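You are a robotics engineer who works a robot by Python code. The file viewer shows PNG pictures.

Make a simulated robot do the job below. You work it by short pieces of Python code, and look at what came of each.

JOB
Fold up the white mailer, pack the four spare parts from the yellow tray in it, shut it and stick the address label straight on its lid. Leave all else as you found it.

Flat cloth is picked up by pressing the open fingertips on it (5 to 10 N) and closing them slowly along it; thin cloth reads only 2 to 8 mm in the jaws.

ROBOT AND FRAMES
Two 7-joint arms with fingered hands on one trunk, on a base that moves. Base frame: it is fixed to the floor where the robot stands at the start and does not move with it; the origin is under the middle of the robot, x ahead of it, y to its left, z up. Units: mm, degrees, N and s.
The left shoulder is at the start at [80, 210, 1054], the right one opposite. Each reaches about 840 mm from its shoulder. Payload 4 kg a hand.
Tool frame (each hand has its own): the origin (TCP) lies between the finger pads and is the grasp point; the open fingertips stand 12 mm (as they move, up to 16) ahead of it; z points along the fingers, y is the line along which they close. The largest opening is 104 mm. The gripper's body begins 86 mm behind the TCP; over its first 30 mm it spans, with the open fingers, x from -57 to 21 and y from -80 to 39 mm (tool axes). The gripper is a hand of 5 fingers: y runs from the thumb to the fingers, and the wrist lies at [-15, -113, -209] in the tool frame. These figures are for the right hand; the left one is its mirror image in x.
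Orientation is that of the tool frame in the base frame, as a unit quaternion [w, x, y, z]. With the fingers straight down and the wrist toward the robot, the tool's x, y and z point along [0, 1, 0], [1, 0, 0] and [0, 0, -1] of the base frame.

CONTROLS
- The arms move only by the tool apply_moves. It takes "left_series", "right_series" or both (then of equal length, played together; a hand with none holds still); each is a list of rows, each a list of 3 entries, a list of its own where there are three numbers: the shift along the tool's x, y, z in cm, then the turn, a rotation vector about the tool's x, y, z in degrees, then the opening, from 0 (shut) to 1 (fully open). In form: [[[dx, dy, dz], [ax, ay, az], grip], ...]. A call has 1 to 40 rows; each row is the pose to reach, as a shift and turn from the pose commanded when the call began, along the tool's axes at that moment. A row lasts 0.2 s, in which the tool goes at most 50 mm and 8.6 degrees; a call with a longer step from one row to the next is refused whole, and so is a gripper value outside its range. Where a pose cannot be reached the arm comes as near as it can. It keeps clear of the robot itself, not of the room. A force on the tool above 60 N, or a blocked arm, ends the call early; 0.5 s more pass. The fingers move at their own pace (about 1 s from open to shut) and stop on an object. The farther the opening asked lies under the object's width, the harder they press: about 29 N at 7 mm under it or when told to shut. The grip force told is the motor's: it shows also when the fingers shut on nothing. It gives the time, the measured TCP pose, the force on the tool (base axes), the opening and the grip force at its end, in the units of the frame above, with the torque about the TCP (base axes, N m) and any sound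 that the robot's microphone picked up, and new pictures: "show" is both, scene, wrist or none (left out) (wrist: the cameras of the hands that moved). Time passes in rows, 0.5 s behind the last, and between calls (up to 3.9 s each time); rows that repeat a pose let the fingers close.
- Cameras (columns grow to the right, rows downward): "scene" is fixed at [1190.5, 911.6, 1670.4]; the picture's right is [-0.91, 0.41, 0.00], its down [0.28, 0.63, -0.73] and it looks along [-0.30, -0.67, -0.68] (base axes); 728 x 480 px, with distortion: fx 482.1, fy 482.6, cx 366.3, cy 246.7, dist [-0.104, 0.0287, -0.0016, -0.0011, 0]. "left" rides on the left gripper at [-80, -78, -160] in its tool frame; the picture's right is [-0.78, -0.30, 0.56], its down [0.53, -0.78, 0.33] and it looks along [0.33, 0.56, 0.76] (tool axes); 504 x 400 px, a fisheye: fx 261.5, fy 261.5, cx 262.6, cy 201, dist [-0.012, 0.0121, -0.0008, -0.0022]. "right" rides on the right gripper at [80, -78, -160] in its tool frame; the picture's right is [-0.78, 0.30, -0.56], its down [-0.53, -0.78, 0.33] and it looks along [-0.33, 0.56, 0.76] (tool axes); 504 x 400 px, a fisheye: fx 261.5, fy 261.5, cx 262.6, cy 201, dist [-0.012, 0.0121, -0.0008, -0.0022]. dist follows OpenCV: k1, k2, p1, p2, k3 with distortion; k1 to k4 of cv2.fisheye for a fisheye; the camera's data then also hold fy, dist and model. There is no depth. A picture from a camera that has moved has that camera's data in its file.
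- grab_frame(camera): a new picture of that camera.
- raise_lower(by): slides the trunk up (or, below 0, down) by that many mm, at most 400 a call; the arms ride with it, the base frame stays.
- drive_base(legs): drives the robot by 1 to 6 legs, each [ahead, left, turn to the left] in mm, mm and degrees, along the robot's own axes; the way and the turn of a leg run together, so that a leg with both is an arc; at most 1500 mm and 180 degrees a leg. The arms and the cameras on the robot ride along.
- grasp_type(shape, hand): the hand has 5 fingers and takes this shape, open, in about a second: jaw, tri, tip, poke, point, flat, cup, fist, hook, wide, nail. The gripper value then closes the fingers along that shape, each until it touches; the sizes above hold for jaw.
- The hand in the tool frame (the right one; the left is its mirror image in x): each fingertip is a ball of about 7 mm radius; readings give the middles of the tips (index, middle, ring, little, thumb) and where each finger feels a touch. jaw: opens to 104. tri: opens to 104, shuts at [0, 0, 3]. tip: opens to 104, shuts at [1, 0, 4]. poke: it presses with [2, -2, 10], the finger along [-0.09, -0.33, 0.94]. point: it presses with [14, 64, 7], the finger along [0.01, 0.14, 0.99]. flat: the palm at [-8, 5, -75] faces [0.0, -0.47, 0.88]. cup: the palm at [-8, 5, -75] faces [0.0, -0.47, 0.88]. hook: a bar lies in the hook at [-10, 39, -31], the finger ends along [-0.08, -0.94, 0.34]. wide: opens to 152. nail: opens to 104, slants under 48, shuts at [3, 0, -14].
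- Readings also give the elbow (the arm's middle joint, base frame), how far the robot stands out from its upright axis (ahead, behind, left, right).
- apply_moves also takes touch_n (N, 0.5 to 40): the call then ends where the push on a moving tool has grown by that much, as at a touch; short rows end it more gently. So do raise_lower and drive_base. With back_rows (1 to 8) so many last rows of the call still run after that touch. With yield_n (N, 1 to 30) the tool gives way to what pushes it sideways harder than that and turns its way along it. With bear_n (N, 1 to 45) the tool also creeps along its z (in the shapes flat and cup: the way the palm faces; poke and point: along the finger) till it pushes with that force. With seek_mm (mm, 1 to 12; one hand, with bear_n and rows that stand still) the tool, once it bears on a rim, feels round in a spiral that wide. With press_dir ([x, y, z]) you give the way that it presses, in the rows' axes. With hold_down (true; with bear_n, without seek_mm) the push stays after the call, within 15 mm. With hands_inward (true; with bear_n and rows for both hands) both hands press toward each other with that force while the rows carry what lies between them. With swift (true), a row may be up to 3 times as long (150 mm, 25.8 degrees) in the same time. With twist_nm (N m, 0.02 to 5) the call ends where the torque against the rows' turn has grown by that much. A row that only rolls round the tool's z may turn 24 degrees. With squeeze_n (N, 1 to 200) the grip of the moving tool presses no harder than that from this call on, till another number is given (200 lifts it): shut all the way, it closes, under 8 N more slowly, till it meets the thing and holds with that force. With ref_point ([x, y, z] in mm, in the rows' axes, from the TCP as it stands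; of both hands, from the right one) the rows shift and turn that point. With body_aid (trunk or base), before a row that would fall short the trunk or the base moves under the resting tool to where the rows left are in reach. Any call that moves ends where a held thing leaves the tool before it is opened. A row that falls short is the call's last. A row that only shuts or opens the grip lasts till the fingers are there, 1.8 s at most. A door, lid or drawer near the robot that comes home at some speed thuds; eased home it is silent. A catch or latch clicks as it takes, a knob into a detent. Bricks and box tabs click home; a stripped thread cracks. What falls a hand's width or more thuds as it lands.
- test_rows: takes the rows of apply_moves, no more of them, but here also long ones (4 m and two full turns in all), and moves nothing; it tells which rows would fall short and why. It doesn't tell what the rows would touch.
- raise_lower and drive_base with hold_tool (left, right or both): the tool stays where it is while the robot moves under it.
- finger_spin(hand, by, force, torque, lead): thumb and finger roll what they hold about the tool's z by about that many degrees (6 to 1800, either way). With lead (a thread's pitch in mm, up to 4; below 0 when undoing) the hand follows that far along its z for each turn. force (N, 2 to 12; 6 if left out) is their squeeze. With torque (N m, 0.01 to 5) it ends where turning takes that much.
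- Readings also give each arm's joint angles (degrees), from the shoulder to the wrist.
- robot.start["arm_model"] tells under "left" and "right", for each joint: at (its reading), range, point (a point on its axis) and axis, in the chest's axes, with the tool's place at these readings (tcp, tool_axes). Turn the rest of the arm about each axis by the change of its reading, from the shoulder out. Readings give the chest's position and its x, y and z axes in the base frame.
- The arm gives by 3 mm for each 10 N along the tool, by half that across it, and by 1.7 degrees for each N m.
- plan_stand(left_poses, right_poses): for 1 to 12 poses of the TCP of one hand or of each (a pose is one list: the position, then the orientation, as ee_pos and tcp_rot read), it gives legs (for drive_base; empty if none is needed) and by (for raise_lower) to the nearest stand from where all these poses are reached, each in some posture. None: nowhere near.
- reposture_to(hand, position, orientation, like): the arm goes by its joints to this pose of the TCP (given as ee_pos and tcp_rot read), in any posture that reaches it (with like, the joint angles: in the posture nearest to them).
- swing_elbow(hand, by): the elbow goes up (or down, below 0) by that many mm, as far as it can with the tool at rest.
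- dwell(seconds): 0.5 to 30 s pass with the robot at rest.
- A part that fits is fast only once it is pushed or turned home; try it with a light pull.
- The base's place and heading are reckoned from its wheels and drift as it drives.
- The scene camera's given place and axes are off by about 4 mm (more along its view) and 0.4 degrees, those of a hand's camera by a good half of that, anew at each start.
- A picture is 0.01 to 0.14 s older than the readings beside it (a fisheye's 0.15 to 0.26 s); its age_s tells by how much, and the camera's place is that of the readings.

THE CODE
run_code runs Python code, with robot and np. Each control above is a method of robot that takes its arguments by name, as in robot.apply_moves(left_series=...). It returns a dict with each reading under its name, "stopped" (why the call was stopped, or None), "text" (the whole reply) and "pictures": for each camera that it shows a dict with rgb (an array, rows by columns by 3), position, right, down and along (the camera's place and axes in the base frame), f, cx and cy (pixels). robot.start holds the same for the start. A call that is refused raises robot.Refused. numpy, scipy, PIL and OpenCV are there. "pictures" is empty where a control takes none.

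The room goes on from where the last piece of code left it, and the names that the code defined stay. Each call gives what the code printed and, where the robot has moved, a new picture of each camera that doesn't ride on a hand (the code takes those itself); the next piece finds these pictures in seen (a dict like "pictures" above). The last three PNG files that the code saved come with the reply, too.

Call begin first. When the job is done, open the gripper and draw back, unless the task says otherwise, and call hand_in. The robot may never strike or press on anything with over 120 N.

Request:
begin()

```text
The code runs in /workdir/runs/start0.
t: 0.0
left_ee_pos: [484.1, 336.1, 1126.7]
left_tcp_rot: [0.0, 0.707, 0.707, 0.0]
left_contact_force: [0.3, -0.2, -0.6]
left_ft_torque: [0.03, 0.02, -0.01]
left_opening: 104.1
left_gripper_force: 0.1
left_shape: jaw
left_fingertips: [[-5.9, 57.7, 3.1], [11.2, 58.7, 4.5], [27.9, 60.0, 0.0], [43.1, 57.1, -19.9], [0.3, -58.9, 1.9]]
left_joint angles: [53.2, 98.4, -31.4, 81.9, 70.3, -115.4, 19.2]
left_elbow: [251.5, 455.6, 1080.9]
right_ee_pos: [514.5, -200.0, 1105.3]
right_tcp_rot: [-0.001, 0.708, 0.706, 0.0]
right_contact_force: [-0.2, -0.7, 0.1]
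right_ft_torque: [-0.01, 0.01, -0.01]
right_opening: 103.1
right_gripper_force: 0.0
right_shape: jaw
right_fingertips: [[6.1, 59.0, 3.2], [-11.8, 59.5, 4.4], [-28.3, 59.0, 0.5], [-43.3, 57.3, -19.1], [-0.6, -59.3, 2.1]]
right_joint angles: [34.6, 98.5, -38.9, 86.2, 63.5, -115.4, 37.1]
right_elbow: [319.6, -389.3, 1081.0]
trunk travel left (down, up): [-429.0, 411.0]
robot x, y, heading: [-3.4, 0.7, -0.0]
stands out: [591.0, 270.0, 528.0, 467.0]
chest position: [1.8, -0.3, 1054.0]
chest axes: [[1.0, 0.0, -0.0028], [0.0, 1.0, -0.0004], [0.0028, 0.0004, 1.0]]
at 0 s; pictures: scene
```

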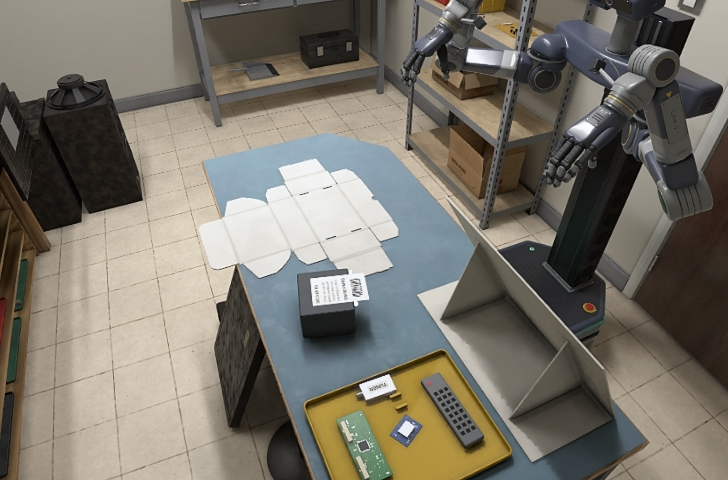

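```python
from PIL import Image
import cv2, json
s=robot.start
for k,v in s.items():
    if k not in('pictures','text'): print(k,v)
print({k:{kk:vv for kk,vv in p.items() if kk!='rgb'} for k,p in s['pictures'].items()})
def save(img,name,sc=1):
    im=Image.fromarray(img)
    if sc!=1: im=im.resize((int(im.width*sc),int(im.height*sc)),Image.LANCZOS)
    im.save(name)
P={}
for c in ['scene','left','right']:
    r=robot.grab_frame(camera=c)
    print(r.keys())
    P[c]=r['pictures'][c]
    print({kk:vv for kk,vv in P[c].items() if kk!='rgb'})
    save(P[c]['rgb'],c+'.png',2)
```

```text
stopped None
t 0.0
left_ee_pos [484.1, 336.1, 1126.7]
left_tcp_rot [0.0, 0.707, 0.707, 0.0]
left_contact_force [0.3, -0.2, -0.6]
left_ft_torque [0.03, 0.02, -0.01]
left_opening 104.1
left_gripper_force 0.1
left_shape jaw
left_fingertips [[-5.9, 57.7, 3.1], [11.2, 58.7, 4.5], [27.9, 60.0, 0.0], [43.1, 57.1, -19.9], [0.3, -58.9, 1.9]]
left_joint angles [53.2, 98.4, -31.4, 81.9, 70.3, -115.4, 19.2]
left_elbow [251.5, 455.6, 1080.9]
right_ee_pos [514.5, -200.0, 1105.3]
right_tcp_rot [-0.001, 0.708, 0.706, 0.0]
right_contact_force [-0.2, -0.7, 0.1]
right_ft_torque [-0.01, 0.01, -0.01]
right_opening 103.1
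right_gripper_force 0.0
right_shape jaw
right_fingertips [[6.1, 59.0, 3.2], [-11.8, 59.5, 4.4], [-28.3, 59.0, 0.5], [-43.3, 57.3, -19.1], [-0.6, -59.3, 2.1]]
right_joint angles [34.6, 98.5, -38.9, 86.2, 63.5, -115.4, 37.1]
right_elbow [319.6, -389.3, 1081.0]
trunk travel left (down, up) [-429.0, 411.0]
robot x, y, heading [-3.4, 0.7, -0.0]
stands out [591.0, 270.0, 528.0, 467.0]
chest position [1.8, -0.3, 1054.0]
chest axes [[1.0, 0.0, -0.0028], [0.0, 1.0, -0.0004], [0.0028, 0.0004, 1.0]]
arm_model {'left': {'at': [53.23, 98.36, -31.42, 81.94, 70.35, -115.37, 19.15], 'range': [[-107.0, 107.0], [-66.0, 124.0], [-147.0, 147.0], [2.0, 147.0], [-164.0, 164.0], [-115.0, 115.0], [-172.0, 172.0]], 'point': [[76.9, 209.6, 70.4], [77.1, 209.6, 0.4], [130.3, 280.9, 13.7], [247.8, 455.6, 27.7], [277.4, 410.2, 109.5], [363.2, 349.7, 284.4], [405.5, 349.8, 228.6]], 'axis': [[-0.0028, -0.0004, 1.0], [0.8011, -0.5986, 0.002], [-0.5918, -0.7925, -0.1473], [0.7304, -0.4499, -0.5139], [-0.4206, 0.2966, -0.8574], [-0.2612, -0.9446, -0.1987], [-0.6048, -0.0003, 0.7964]], 'slides': [False, False, False, False, False, False, False], 'tcp': [477.5, 334.8, 75.6], 'tool_axes': [[-0.0001, 1.0, 0.0003], [1.0, 0.0001, 0.0038], [0.0038, 0.0003, -1.0]]}, 'right': {'at': [34.64, 98.46, -38.92, 86.2, 63.48, -115.41, 37.08], 'range': [[-107.0, 107.0], [-66.0, 124.0], [-147.0, 147.0], [2.0, 147.0], [-164.0, 164.0], [-115.0, 115.0], [-172.0, 172.0]], 'point': [[76.9, -210.4, 70.2], [77.1, -210.4, 0.2], [150.3, -261.0, 13.7], [315.9, -390.7, 29.6], [330.2, -326.6, 102.4], [394.2, -215.8, 261.2], [436.7, -215.8, 205.5]], 'axis': [[0.0028, 0.0004, -1.0], [-0.5684, -0.8227, -0.0019], [0.8134, -0.5623, 0.1491], [-0.52, -0.5878, 0.6197], [0.3142, 0.5431, 0.7787], [0.4786, -0.799, 0.3641], [0.6058, 0.0003, -0.7956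]], 'slides': [False, False, False, False, False, False, False], 'tcp': [508.8, -200.7, 52.6], 'tool_axes': [[0.0014, 1.0, 0.0014], [1.0, -0.0014, 0.005], [0.005, 0.0014, -1.0]]}}
{'scene': {'position': array([1190.5,  911.6, 1670.4]), 'right': array([-0.9141,  0.4055,  0.    ]), 'down': array([ 0.2774,  0.6252, -0.7295]), 'along': array([-0.2958, -0.6668, -0.684 ]), 'f': 482.1, 'cx': 366.3, 'cy': 246.7, 'fy': 482.6, 'dist': array([-0.104 ,  0.0287, -0.0016, -0.0011,  0.    ]), 'model': 'radial', 'age_s': 0.036}, 'right': {'position': array([ 438.3, -119.5, 1262.9]), 'right': array([ 0.2954, -0.7768,  0.5562]), 'down': array([-0.7782, -0.5333, -0.3316]), 'along': array([ 0.5542, -0.335 , -0.762 ]), 'f': 261.5, 'cx': 262.6, 'cy': 201.0, 'fy': 261.5, 'dist': array([-0.012 ,  0.0121, -0.0008, -0.0022]), 'model': 'fisheye', 'age_s': 0.244}, 'left': {'position': array([ 404.3,  253.7, 1287.6]), 'right': array([-0.2958, -0.7771, -0.5555]), 'down': array([-0.7781,  0.5334, -0.3319]), 'along': array([ 0.5542,  0.334 , -0.7624]), 'f': 261.5, 'cx': 262.6, 'cy': 201.0, 'fy': 261.5, 'dist': array([-0.012 ,  0.0121, -0.0008, -0.0022]), 'model': 'fisheye', 'age_s': 0.171}}
dict_keys(['stopped', 'text', 'taken', 'pictures'])
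{'position': array([1190.5,  911.6, 1670.4]), 'right': array([-0.9141,  0.4055,  0.    ]), 'down': array([ 0.2774,  0.6252, -0.7295]), 'along': array([-0.2958, -0.6668, -0.684 ]), 'f': 482.1, 'cx': 366.3, 'cy': 246.7, 'fy': 482.6, 'dist': array([-0.104 ,  0.0287, -0.0016, -0.0011,  0.    ]), 'model': 'radial', 'age_s': 0.036}
dict_keys(['stopped', 'text', 'taken', 'pictures'])
{'position': array([ 404.3,  253.7, 1287.6]), 'right': array([-0.2958, -0.7771, -0.5555]), 'down': array([-0.7781,  0.5334, -0.3319]), 'along': array([ 0.5542,  0.334 , -0.7624]), 'f': 261.5, 'cx': 262.6, 'cy': 201.0, 'fy': 261.5, 'dist': array([-0.012 ,  0.0121, -0.0008, -0.0022]), 'model': 'fisheye', 'age_s': 0.171}
dict_keys(['stopped', 'text', 'taken', 'pictures'])
{'position': array([ 438.3, -119.5, 1262.9]), 'right': array([ 0.2954, -0.7768,  0.5562]), 'down': array([-0.7782, -0.5333, -0.3316]), 'along': array([ 0.5542, -0.335 , -0.762 ]), 'f': 261.5, 'cx': 262.6, 'cy': 201.0, 'fy': 261.5, 'dist': array([-0.012 ,  0.0121, -0.0008, -0.0022]), 'model': 'fisheye', 'age_s': 0.244}
at 0 s; pictures: scene.png, left.png, right.png
```

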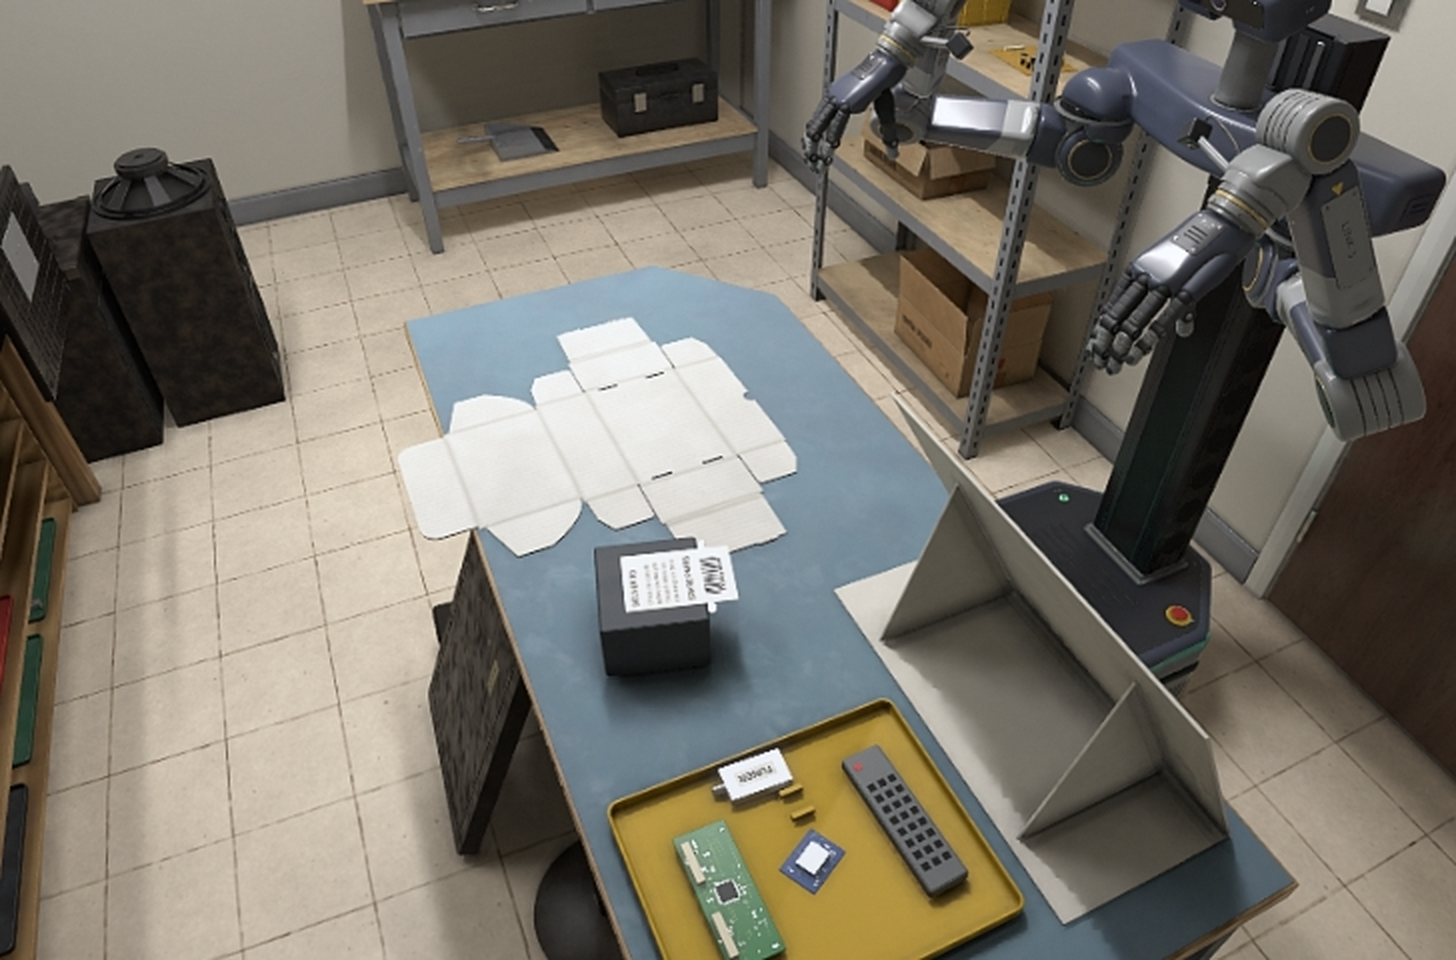

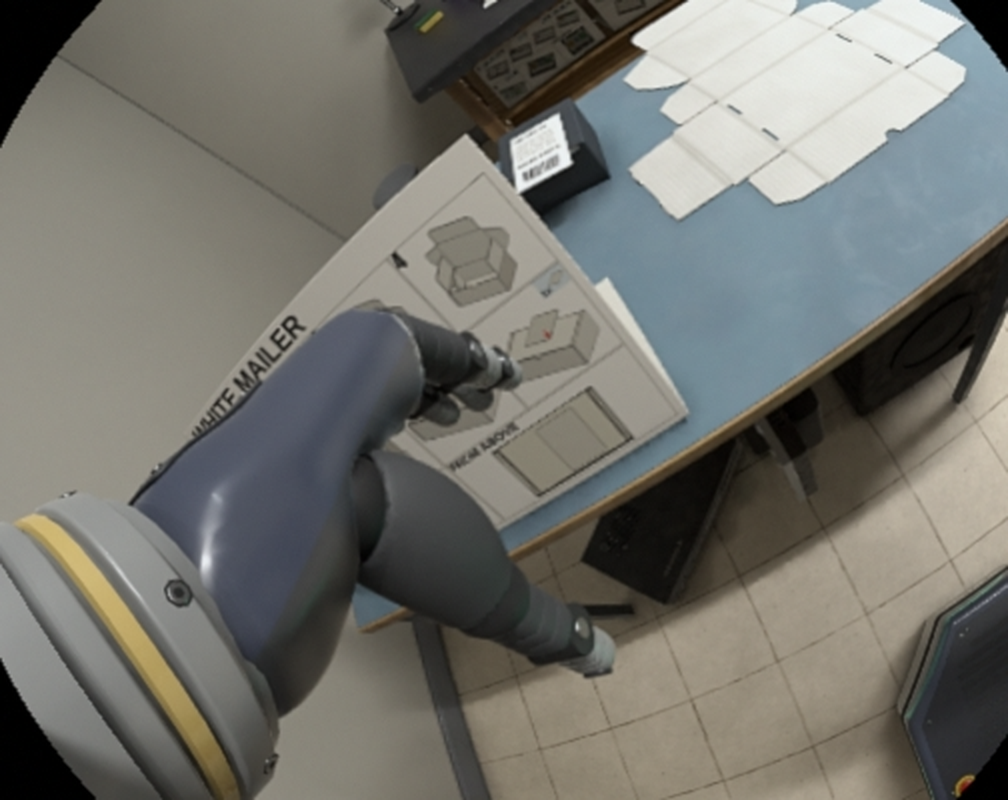

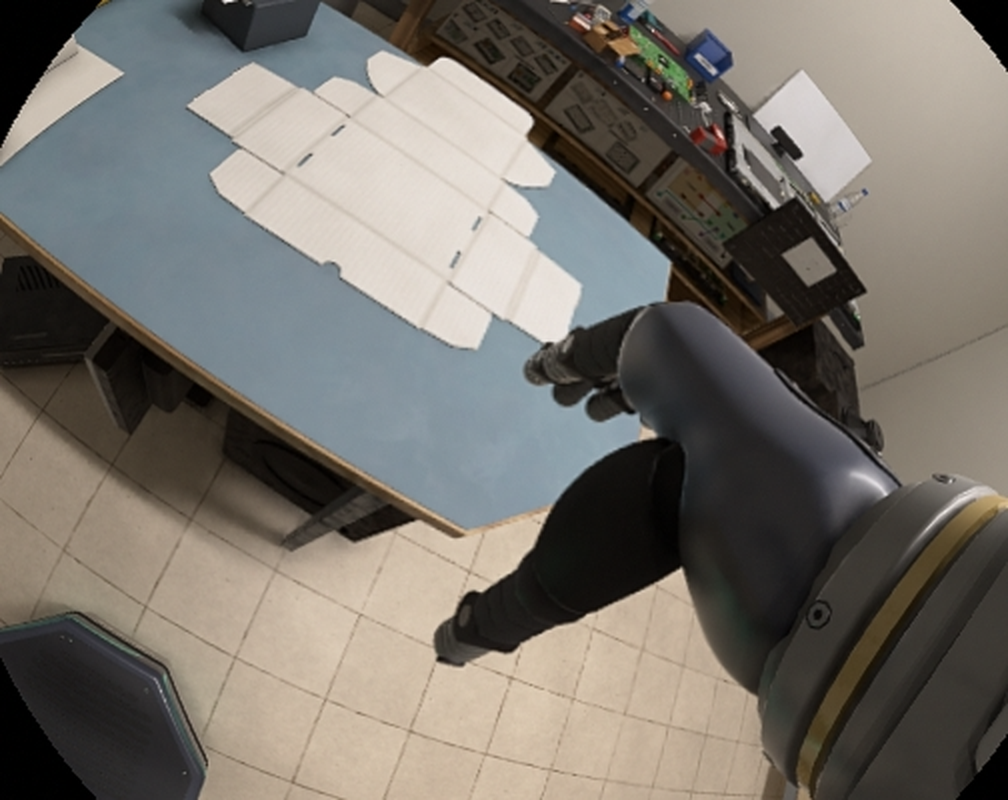

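```python
import time
lib=r'''
import numpy as np, cv2, time
from PIL import Image, ImageDraw
from scipy.spatial.transform import Rotation as Rot, Slerp
np.set_printoptions(precision=1,suppress=True,linewidth=200)
def q2R(q): return Rot.from_quat([q[1],q[2],q[3],q[0]]).as_matrix()
def R2q(R):
    q=Rot.from_matrix(R).as_quat(); return [float(q[3]),float(q[0]),float(q[1]),float(q[2])]
def unit(v):
    v=np.array(v,float); return v/np.linalg.norm(v)
def rot(ax,deg): return Rot.from_rotvec(unit(ax)*np.radians(deg)).as_matrix()
def camR(p):
    R=np.array([p['right'],p['down'],p['along']],float)
    u,s,vt=np.linalg.svd(R); return u@vt
def Kof(p): return np.array([[p['f'],0,p['cx']],[0,p.get('fy',p['f']),p['cy']],[0,0,1.]])
def proj(p,X):
    X=np.atleast_2d(np.array(X,float)); c=(X-p['position'])@camR(p).T
    d=p['dist']
    if p['model']=='fisheye':
        r=np.hypot(c[:,0],c[:,1])+1e-12; th=np.arctan2(r,c[:,2])
        td=th*(1+d[0]*th**2+d[1]*th**4+d[2]*th**6+d[3]*th**8)
        x=c[:,0]/r*td; y=c[:,1]/r*td
    else:
        a=c[:,0]/c[:,2]; b=c[:,1]/c[:,2]; r2=a*a+b*b; k=1+d[0]*r2+d[1]*r2**2+d[4]*r2**3
        x=a*k+2*d[2]*a*b+d[3]*(r2+2*a*a); y=b*k+d[2]*(r2+2*b*b)+2*d[3]*a*b
    return np.stack([p['f']*x+p['cx'],p['fy']*y+p['cy']],1)
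def ray(p,uv):
    uv=np.array(uv,float); d=p['dist']
    if p['model']=='fisheye':
        x=(uv[0]-p['cx'])/p['f']; y=(uv[1]-p['cy'])/p['fy']; td=np.hypot(x,y)+1e-12; th=td
        for i in range(20): th=td/(1+d[0]*th**2+d[1]*th**4+d[2]*th**6+d[3]*th**8)
        c=np.array([np.sin(th)*x/td,np.sin(th)*y/td,np.cos(th)])
    else:
        n=cv2.undistortPoints(uv.reshape(1,1,2),Kof(p),np.array(d,float))[0,0]; c=unit([n[0],n[1],1])
    return camR(p).T@c
def onz(p,uv,z):
    d=ray(p,uv); return p['position']+d*(z-p['position'][2])/d[2]
def onplane(p,uv,p0,n):
    d=ray(p,uv); n=np.array(n,float); return p['position']+d*((np.array(p0)-p['position'])@n)/(d@n)
def tri(obs):
    A=np.zeros((3,3)); b=np.zeros(3)
    for p,uv in obs:
        d=ray(p,uv); M=np.eye(3)-np.outer(d,d); A+=M; b+=M@p['position']
    X=np.linalg.solve(A,b)
    return X,[round(float(np.linalg.norm(proj(p,X)[0]-uv)),1) for p,uv in obs]
def save(img,name,sc=1):
    im=Image.fromarray(img)
    if sc!=1: im=im.resize((int(im.width*sc),int(im.height*sc)),Image.LANCZOS)
    im.save(name)
def crop(p,box,name,sc=4,grid=20,pts=None):
    x0,y0,x1,y1=box
    im=Image.fromarray(p['rgb']).crop(box).resize(((x1-x0)*sc,(y1-y0)*sc),Image.BICUBIC)
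    d=ImageDraw.Draw(im)
    if grid:
        for x in range((x0//grid+1)*grid,x1,grid):
            X=(x-x0+.5)*sc; d.line([X,0,X,8],fill=(255,0,0)); d.text((X+2,8),str(x),fill=(255,0,0))
        for y in range((y0//grid+1)*grid,y1,grid):
            Y=(y-y0+.5)*sc; d.line([0,Y,8,Y],fill=(255,0,0)); d.text((10,Y-5),str(y),fill=(255,0,0))
    if pts is not None:
        for u,v in proj(p,pts):
            X=(u-x0+.5)*sc;Y=(v-y0+.5)*sc; d.ellipse([X-2,Y-2,X+2,Y+2],fill=(255,0,0))
    im.save(name)
def planeview(p,o,ex,ey,xr,yr,s=2):
    # picture columns along ex, rows along ey
    a=np.arange(xr[0],xr[1],1/s); b=np.arange(yr[0],yr[1],1/s)
    A,B=np.meshgrid(a,b); X=np.array(o,float)+A.reshape(-1,1)*np.array(ex,float)+B.reshape(-1,1)*np.array(ey,float)
    uv=proj(p,X).astype(np.float32)
    return cv2.remap(p['rgb'],uv[:,0].reshape(A.shape),uv[:,1].reshape(A.shape),cv2.INTER_CUBIC)
def top(p,z,xr,yr,name=None,s=2,grid=50,pts=None,gain=None):
    # top view: up=+x, left=+y
    img=planeview(p,[0,0,z],[0,-1,0],[-1,0,0],(-yr[1],-yr[0]),(-xr[1],-xr[0]),s)
    if gain is not None: img=np.clip((img.astype(float)-gain[0])*255/(gain[1]-gain[0]),0,255).astype(np.uint8)
    im=Image.fromarray(img); d=ImageDraw.Draw(im)
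    f=lambda x,y:((yr[1]-y)*s,(xr[1]-x)*s)
    if grid:
        for x in range(int(np.ceil(xr[0]/grid))*grid,int(xr[1]),grid):
            d.text((2,f(x,0)[1]-5),str(x),fill=(255,0,0))
            for y in range(int(np.ceil(yr[0]/grid))*grid,int(yr[1]),grid):
                u,v=f(x,y); d.line([u-3,v,u+3,v],fill=(255,0,0)); d.line([u,v-3,u,v+3],fill=(255,0,0))
        for y in range(int(np.ceil(yr[0]/grid))*grid,int(yr[1]),grid): d.text((f(0,y)[0]-8,2),str(y),fill=(255,0,0))
    if pts is not None:
        for q in pts:
            u,v=f(q[0],q[1]); d.ellipse([u-2,v-2,u+2,v+2],fill=(0,160,0))
    if name: im.save(name)
    return im
def look(p,target,name=None,fov=50,size=(900,700),up=(0,0,1),pts=None,lines=None,gain=None):
    # upright pinhole view cut out of a picture
    z=unit(np.array(target,float)-p['position']); x=unit(np.cross(z,up)); y=np.cross(z,x)
    W,H=size; f=W/2/np.tan(np.radians(fov/2))
    A,B=np.meshgrid((np.arange(W)-W/2)/f,(np.arange(H)-H/2)/f)
    X=p['position']+100*(z+A.reshape(-1,1)*x+B.reshape(-1,1)*y)
    uv=proj(p,X).astype(np.float32)
    img=cv2.remap(p['rgb'],uv[:,0].reshape(A.shape),uv[:,1].reshape(A.shape),cv2.INTER_CUBIC)
    v=dict(rgb=img,position=p['position'],right=x,down=y,along=z,f=f,fy=f,cx=W/2,cy=H/2,dist=np.zeros(5),model='radial')
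    if gain is not None: img=np.clip((img.astype(float)-gain[0])*255/(gain[1]-gain[0]),0,255).astype(np.uint8)
    im=Image.fromarray(img); d=ImageDraw.Draw(im)
    if pts is not None:
        for a,b in proj(v,pts): d.ellipse([a-2,b-2,a+2,b+2],fill=(255,0,0))
    if lines is not None:
        for L in lines: d.line([tuple(k) for k in proj(v,L)],fill=(255,0,0))
    if name: im.save(name)
    v['im']=im
    return v
def grab(c): return robot.grab_frame(camera=c)['pictures'][c]
'''
open('lib.py','w').write(lib); exec(lib)
P0=dict(P)
# slots in the blank
for a,b,c in [((607,388),(456,259),(884,58)),((655,376),(456,259),(884,58)),((662,476),(338,130),(734,110)),((713,460),(306,160),(770,133)),((607,388),(476,223),(844,38))]:
    print(tri([(P['scene'],np.array(a)/2-.25),(P['right'],np.array(b)/2-.25),(P['left'],np.array(c)/2-.25)]))
```

```text
(array([ 886. , -186.4,  819.7]), [6.0, 9.1, 5.8])
(array([ 839. , -161.4,  854.6]), [1.8, 0.6, 1.6])
(array([906. ,  43. , 852.2]), [1.2, 0.2, 1.2])
(array([835.5,  39.8, 853. ]), [1.8, 0.5, 1.6])
(array([ 910.3, -159.5,  854.1]), [1.0, 0.6, 1.4])
at 0 s; pictures: none, as the robot has not moved
```

```python
top(P0['scene'],853,(450,1250),(-450,900),'a.png',s=1)
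top(P0['right'],853,(600,1250),(-400,300),'b.png',s=1.4)
look(P0['left'],[620,370,1000],'c.png',fov=70)
```

```text
at 0 s; pictures: a.png, b.png, c.png
```

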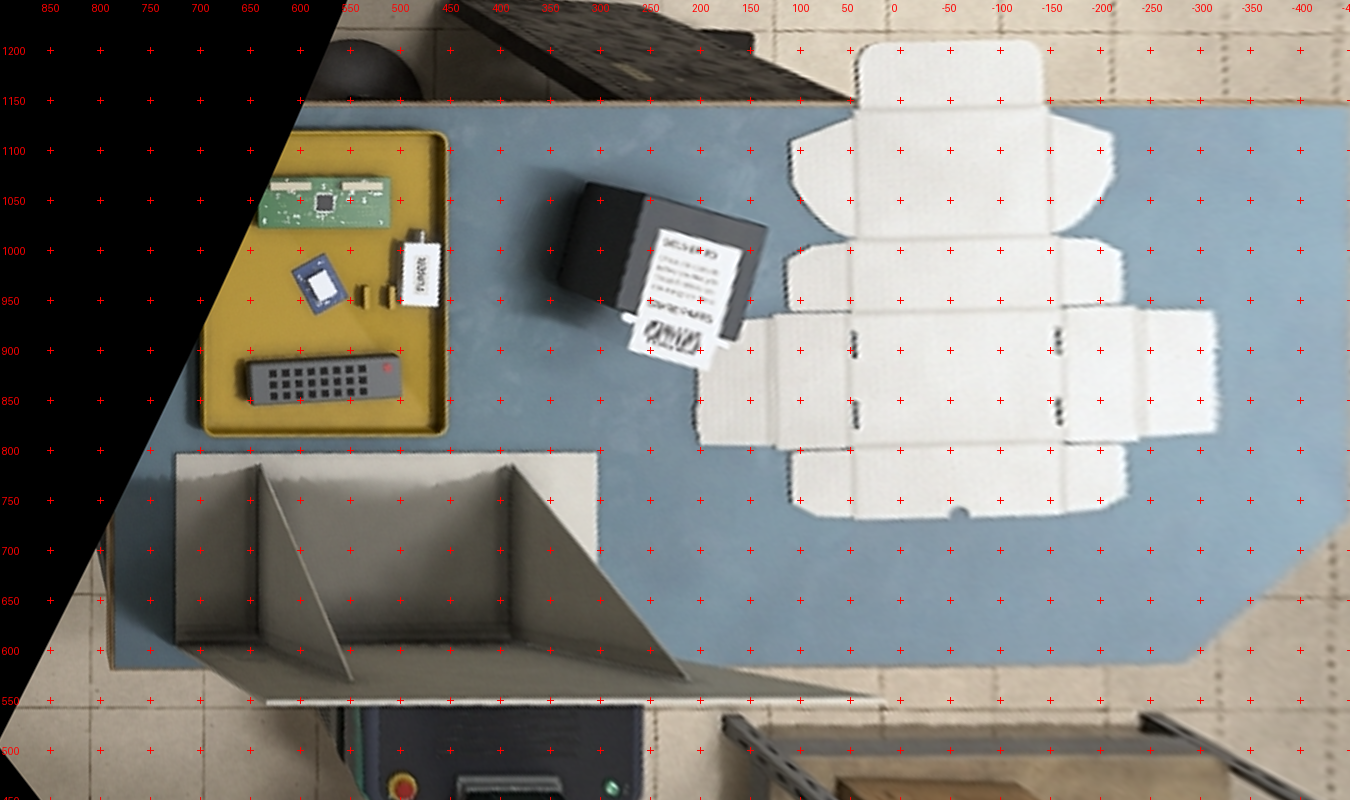

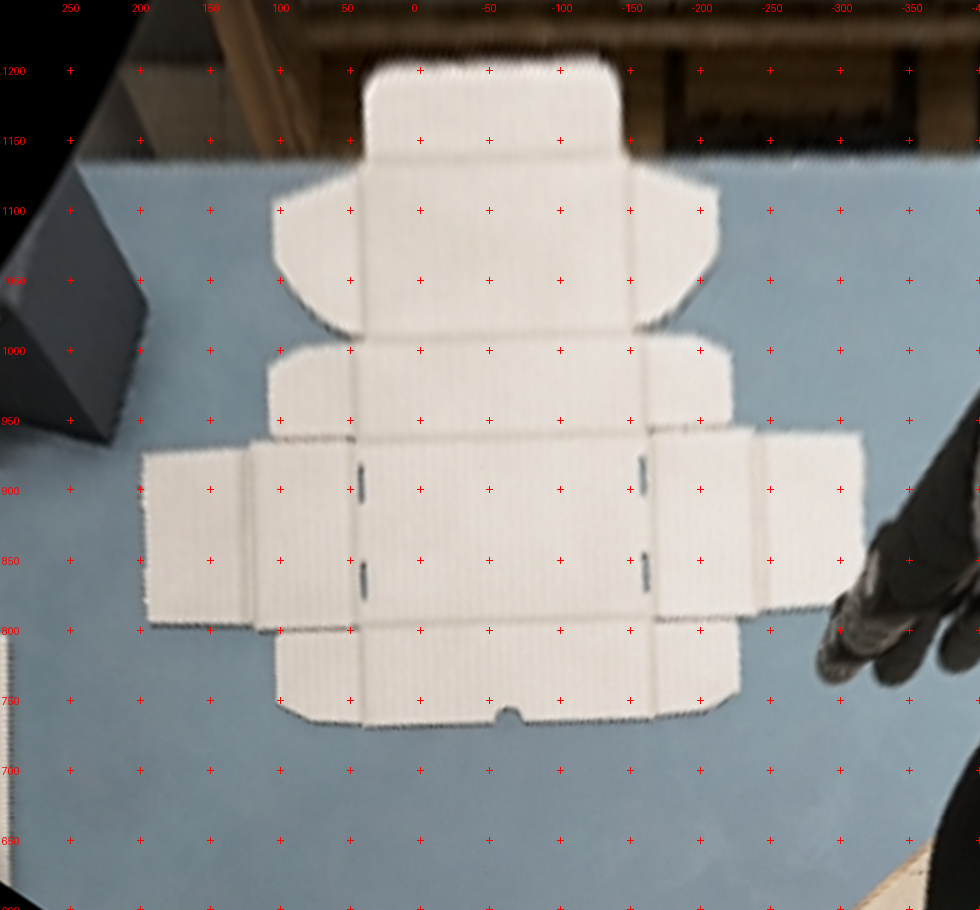

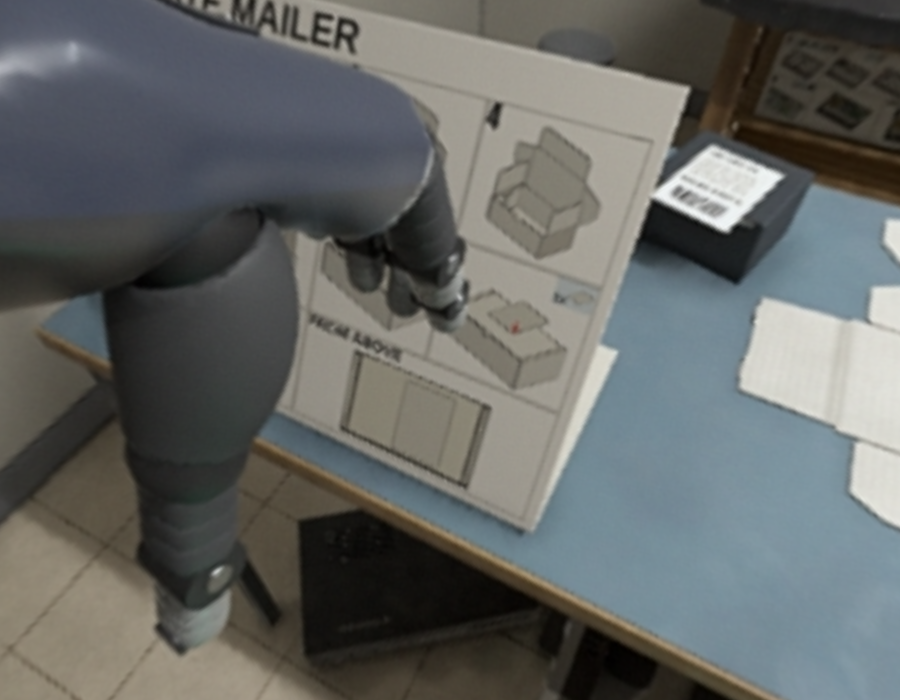

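```python
lib2=r'''
from scipy.optimize import least_squares
AM=robot.start['arm_model']
ST={'r':robot.start}
CMD={}
def sync(h=None):
    r=ST['r']
    for k in ([h] if h else ['left','right']):
        g=CMD[k][2] if k in CMD else 1.0
        CMD[k]=[np.array(r[k+'_ee_pos'],float),q2R(r[k+'_tcp_rot']),g]
sync()
def pos(h): return np.array(ST['r'][h+'_ee_pos'],float)
def ori(h): return q2R(ST['r'][h+'_tcp_rot'])
def tips(h): return pos(h)+np.array(ST['r'][h+'_fingertips'])@ori(h).T
def upd(r):
    d=dict(ST['r']); 
    for k in list(d):
        if 'touch' in k or 'sound' in k or 'mean' in k: d.pop(k)
    d.update(r); ST['r']=d; ST['last']=r; return r
STD=None
def rep(r,hs=('left','right')):
    out=[]
    if r.get('stopped'): out.append('STOP: '+str(r['stopped']))
    for h in hs:
        out.append('%s p=%s F=%s T=%s open=%s gf=%s'%(h[0].upper(),r[h+'_ee_pos'],r[h+'_contact_force'],r[h+'_ft_torque'],r[h+'_opening'],r[h+'_gripper_force']))
    for k,v in r.items():
        if k not in robot.start and k not in('pictures','text'): out.append('  %s: %s'%(k,v))
    print('t=%.1f '%r['t']+'\n'.join(out))
def fk(h,q):
    m=AM[h]; R=np.eye(3); t=np.zeros(3); pts=[]
    for i in range(7):
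        a=unit(m['axis'][i]); p=np.array(m['point'][i]); Ri=rot(a,q[i]-m['at'][i])
        pts.append(R@p+t)
        t=R@(p-Ri@p)+t; R=R@Ri
    return R@np.array(m['tcp'])+t, R@np.array(m['tool_axes']).T, np.array(pts)
def chest():
    r=ST['r']; return np.array(r['chest position'],float),np.array(r['chest axes'],float).T
def ik(h,p,R,q0=None,ch=None,w=0.02):
    c,C=chest() if ch is None else ch
    pl=C.T@(np.array(p,float)-c); Rl=C.T@R
    rg=np.array(AM[h]['range']); q0=np.array(ST['r'][h+'_joint angles'] if q0 is None else q0,float)
    q0=np.clip(q0,rg[:,0]+.5,rg[:,1]-.5)
    def f(q):
        a,B,_=fk(h,q); return np.r_[a-pl,np.degrees(Rot.from_matrix(B@Rl.T).as_rotvec())*3,w*(q-q0)]
    s=least_squares(f,q0,bounds=(rg[:,0],rg[:,1]),xtol=1e-4,ftol=1e-4)
    e=f(s.x); return s.x,float(np.linalg.norm(e[:3])),float(np.linalg.norm(e[3:6])/3),fk(h,s.x)[2]@C.T+c
def interp(a,b,n):
    out=[]; dv=Rot.from_matrix(a[1].T@b[1]).as_rotvec()
    for i in range(1,n+1):
        s=i/n; out.append([a[0]+(b[0]-a[0])*s,a[1]@Rot.from_rotvec(dv*s).as_matrix(),a[2]+(b[2]-a[2])*s])
    return out
def nsteps(a,b,mm,dg):
    return max(1,int(np.ceil(max(np.linalg.norm(b[0]-a[0])/mm,np.degrees(Rot.from_matrix(a[1].T@b[1]).magnitude())/dg)-1e-9)))
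def rows(h,poses):
    p0,R0,_=CMD[h]
    return [[[float(x) for x in R0.T@(p-p0)/10],[float(x) for x in np.degrees(Rot.from_matrix(R0.T@R).as_rotvec())],float(np.clip(g,0,1))] for p,R,g in poses]
def fill(h,w,prev):
    w=list(w)+[None]*(3-len(w))
    return [prev[0] if w[0] is None else np.array(w[0],float),prev[1] if w[1] is None else w[1],prev[2] if w[2] is None else w[2]]
def play(seq,quiet=False,**kw):
    n=len(next(iter(seq.values()))); i=0
    while i<n:
        part={h:s[i:i+40] for h,s in seq.items()}
        r=upd(robot.apply_moves(**{h+'_series':rows(h,s) for h,s in part.items()},**kw))
        for h,s in part.items(): CMD[h]=list(s[-1])
        bad=r.get('stopped') or any(k in kw for k in('bear_n','yield_n'))
        for h in part:
            if bad or np.linalg.norm(pos(h)-CMD[h][0])>12:
                if not bad: print('!! short',h,pos(h)-CMD[h][0])
                sync(h)
        if r.get('stopped'): break
        i+=40
    if not quiet: rep(r,list(seq))
    return r
def plan(L=None,R=None,mm=30,dg=6,hold=0):
    W={h:w for h,w in(('left',L),('right',R)) if w is not None}
    n=max(len(w) for w in W.values()); prev={h:CMD[h] for h in W}; seq={h:[] for h in W}
    for i in range(n):
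        nx={h:fill(h,w[i],prev[h]) if i<len(w) else prev[h] for h,w in W.items()}
        k=max(nsteps(prev[h],nx[h],mm,dg) for h in W)
        for h in W: seq[h]+=interp(prev[h],nx[h],k)
        prev=nx
    for h in W: seq[h]+=[seq[h][-1]]*hold
    return seq
def go(L=None,R=None,mm=30,dg=6,hold=0,**kw): return play(plan(L,R,mm,dg,hold),**kw)
def test(L=None,R=None,mm=45,dg=8):
    seq=plan(L,R,mm,dg)
    n=len(next(iter(seq.values()))); idx=sorted(set(np.linspace(0,n-1,min(n,40)).round().astype(int)))
    r=robot.test_rows(**{h+'_series':rows(h,[s[i] for i in idx]) for h,s in seq.items()}); print(r['text']); return r
RD=np.array([[0,1,0],[1,0,0],[0,0,-1.]]).T
def ypr(yaw=0,pitch=0,roll=0):
    # from fingers-down: roll about base x, pitch (fingers forward), then yaw about z
    return rot([0,0,1],yaw)@rot([0,1,0],-pitch)@rot([1,0,0],roll)@RD
'''
open('lib2.py','w').write(lib2); exec(lib2)
for p,R in [([450,480,1000],ypr(10,30)),([480,560,1020],ypr(25,35)),([450,600,1000],ypr(25,40))]:
    print(ik('left',p,R)[:3]); test(L=[([420,336,1126],),(p,R)])
```

```text
(array([ 77.6,  51.8, -25.8, 110.3,  53.9, -84.7,  -4.3]), 0.001925476882532881, 0.0060794886433585054)
every row is in reach
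left fingertips at the last pose, as now bent (base frame): [[500.0, 482.0, 1027.0], [499.0, 499.0, 1027.0], [495.0, 516.0, 1031.0], [480.0, 528.0, 1046.0], [399.0, 470.0, 970.0]]
(array([ 77.1,  56.3, -30.2, 101.6,  40.1, -72.9,   3.8]), 0.011716200047289953, 0.0072299046774541515)
every row is in reach
left fingertips at the last pose, as now bent (base frame): [[525.0, 574.0, 1052.0], [520.0, 590.0, 1051.0], [511.0, 605.0, 1055.0], [493.0, 613.0, 1069.0], [436.0, 539.0, 985.0]]
(array([ 80.5,  48. , -24. , 100.5,  45.3, -66.4,  -9.9]), 0.0014185448617165804, 0.0065805231948735665)
every row is in reach
left fingertips at the last pose, as now bent (base frame): [[493.0, 613.0, 1036.0], [487.0, 629.0, 1036.0], [478.0, 644.0, 1039.0], [459.0, 651.0, 1052.0], [408.0, 581.0, 961.0]]
at 0 s; pictures: scene
```

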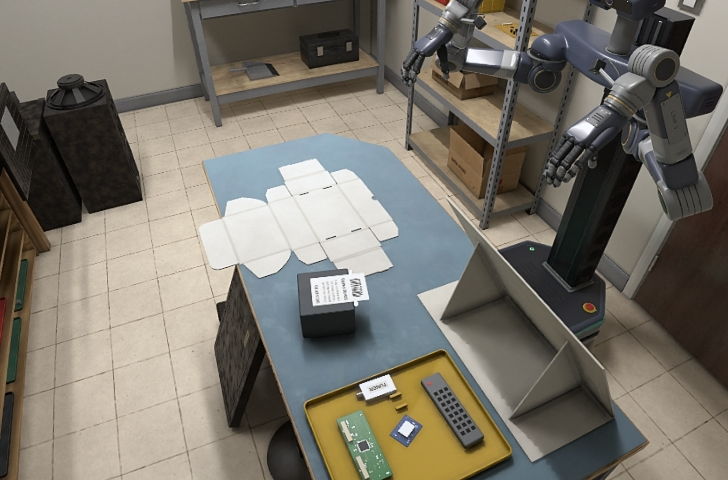

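```python
go(L=[([430,380,1110],),([460,600,970],ypr(15,25))],hold=2)
p=grab('left'); save(p['rgb'],'a.png',2)
look(p,[640,510,1020],'b.png',fov=85,size=(1200,1000))
print(p['position'])
```

```text
t=3.8 L p=[458.3, 598.6, 971.3] F=[-0.3, 0.7, 0.0] T=[0.01, 0.0, 0.03] open=104.1 gf=0.0
  left_mean force: [-0.04, 0.21, -0.04]
  right_mean force: [0.19, -0.02, 0.02]
  left joints allow a turn about the tool's z of: [110.0, -140.0]
[ 345.3  485.6 1084.6]
at 4 s; pictures: scene, a.png, b.png
```

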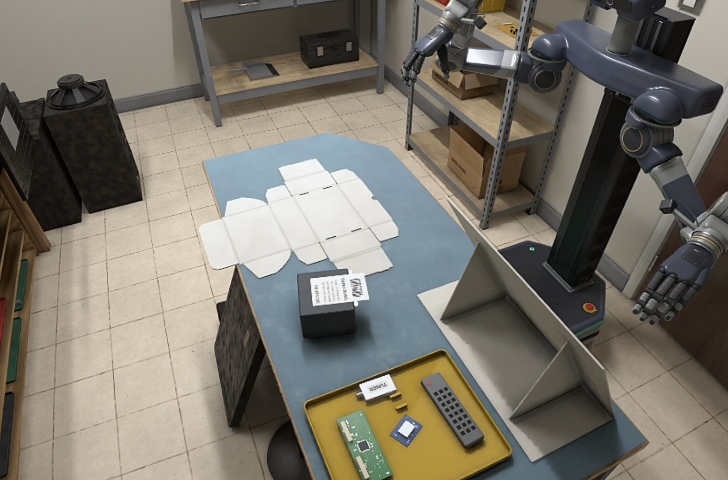

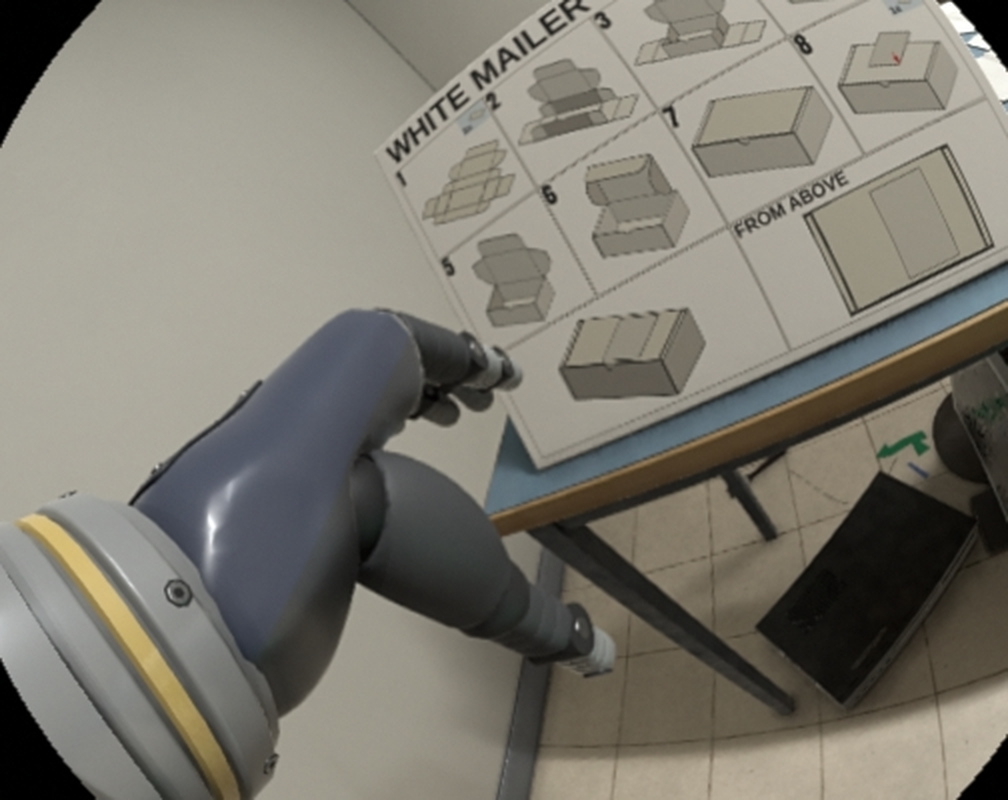

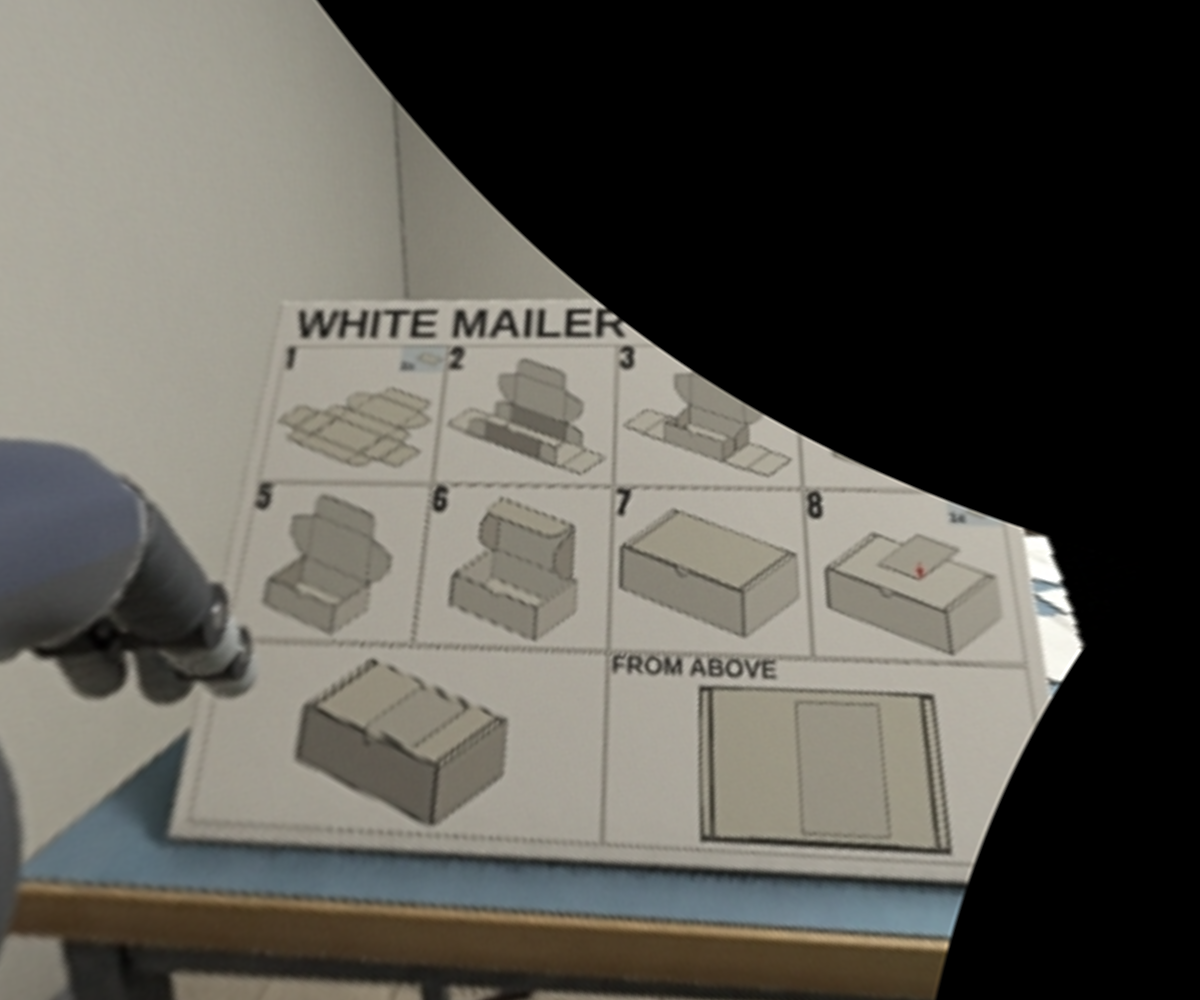

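```python
go(L=[([540,560,1090],ypr(0,35))],hold=2)
p=grab('left'); 
look(p,[660,520,1090],'a.png',fov=90,size=(1400,900))
go(L=[([540,470,1080],ypr(0,35))],hold=2)
p=grab('left'); 
look(p,[660,420,1050],'b.png',fov=80,size=(1200,1100))
```

```text
t=5.4 L p=[538.2, 557.3, 1091.8] F=[-0.4, -0.5, 1.6] T=[0.01, 0.01, -0.01] open=104.1 gf=0.0
  left_mean force: [-0.01, -0.22, 0.05]
  right_mean force: [-0.08, 0.0, -0.23]
  left joints allow a turn about the tool's z of: [60.0, -120.0]
t=6.7 L p=[538.1, 469.8, 1081.0] F=[-0.2, 0.0, 0.6] T=[-0.03, 0.02, -0.01] open=104.1 gf=0.0
  left_mean force: [0.3, -0.23, -0.35]
  right_mean force: [0.17, 0.05, -0.21]
  left joints allow a turn about the tool's z of: [100.0, -110.0]
at 7 s; pictures: scene, a.png, b.png
```

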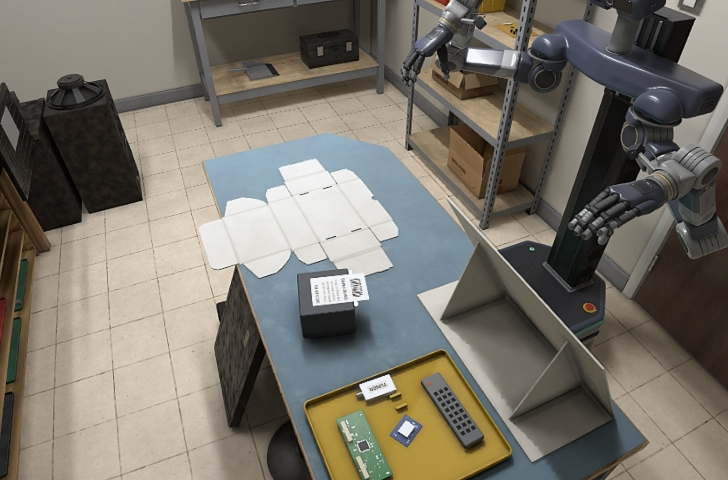

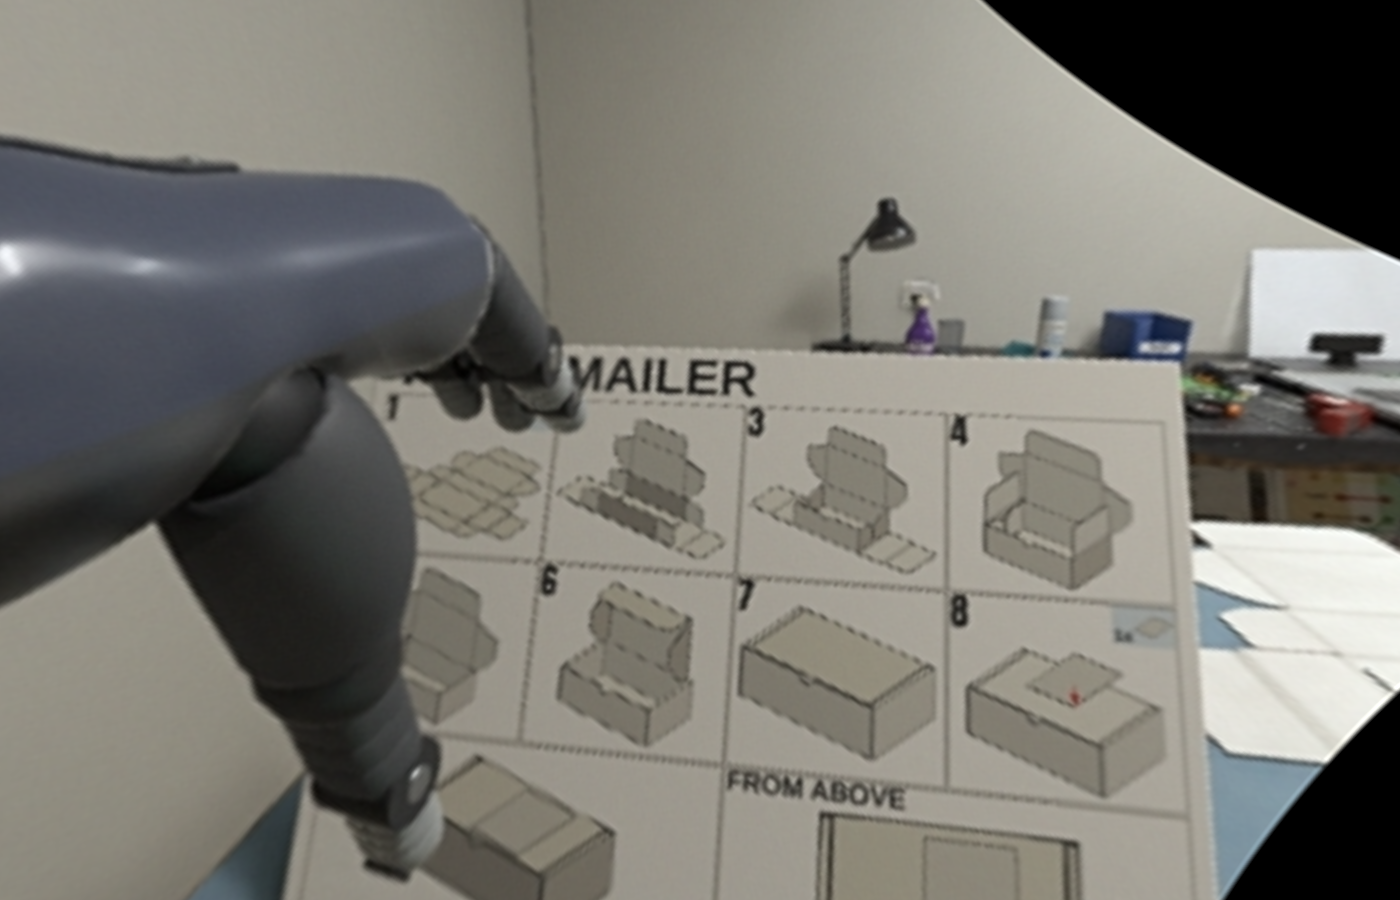

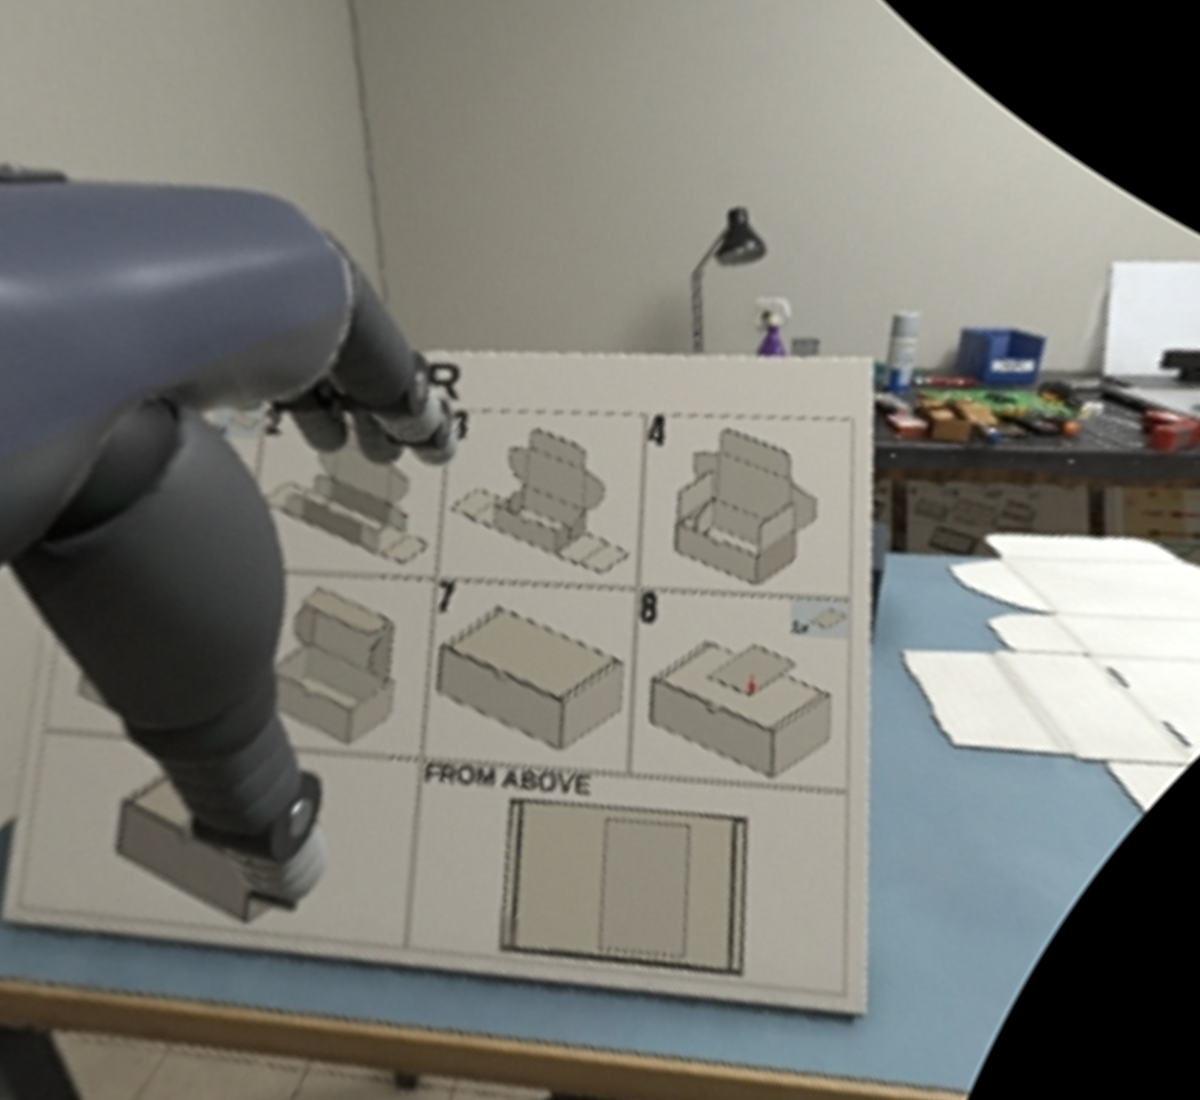

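```python
go(L=[([450,330,1100],ypr(0,20)),([480,130,1080],ypr(0,10))],hold=2)
pl=grab('left'); pr=grab('right')
top(pl,0,(0,1300),(-700,700),'a.png',s=.7,grid=100)
top(pr,0,(0,1300),(-700,700),'b.png',s=.7,grid=100)
save(pl['rgb'],'c.png',2)
```

```text
t=10.5 L p=[478.5, 129.5, 1082.1] F=[-0.1, 0.2, 0.7] T=[0.0, 0.0, -0.03] open=104.1 gf=0.0
  left_mean force: [0.05, -0.09, -0.01]
  right_mean force: [0.15, 0.1, 0.24]
  left joints allow a turn about the tool's z of: [130.0, 0.0]
at 11 s; pictures: scene, a.png, b.png, c.png
```

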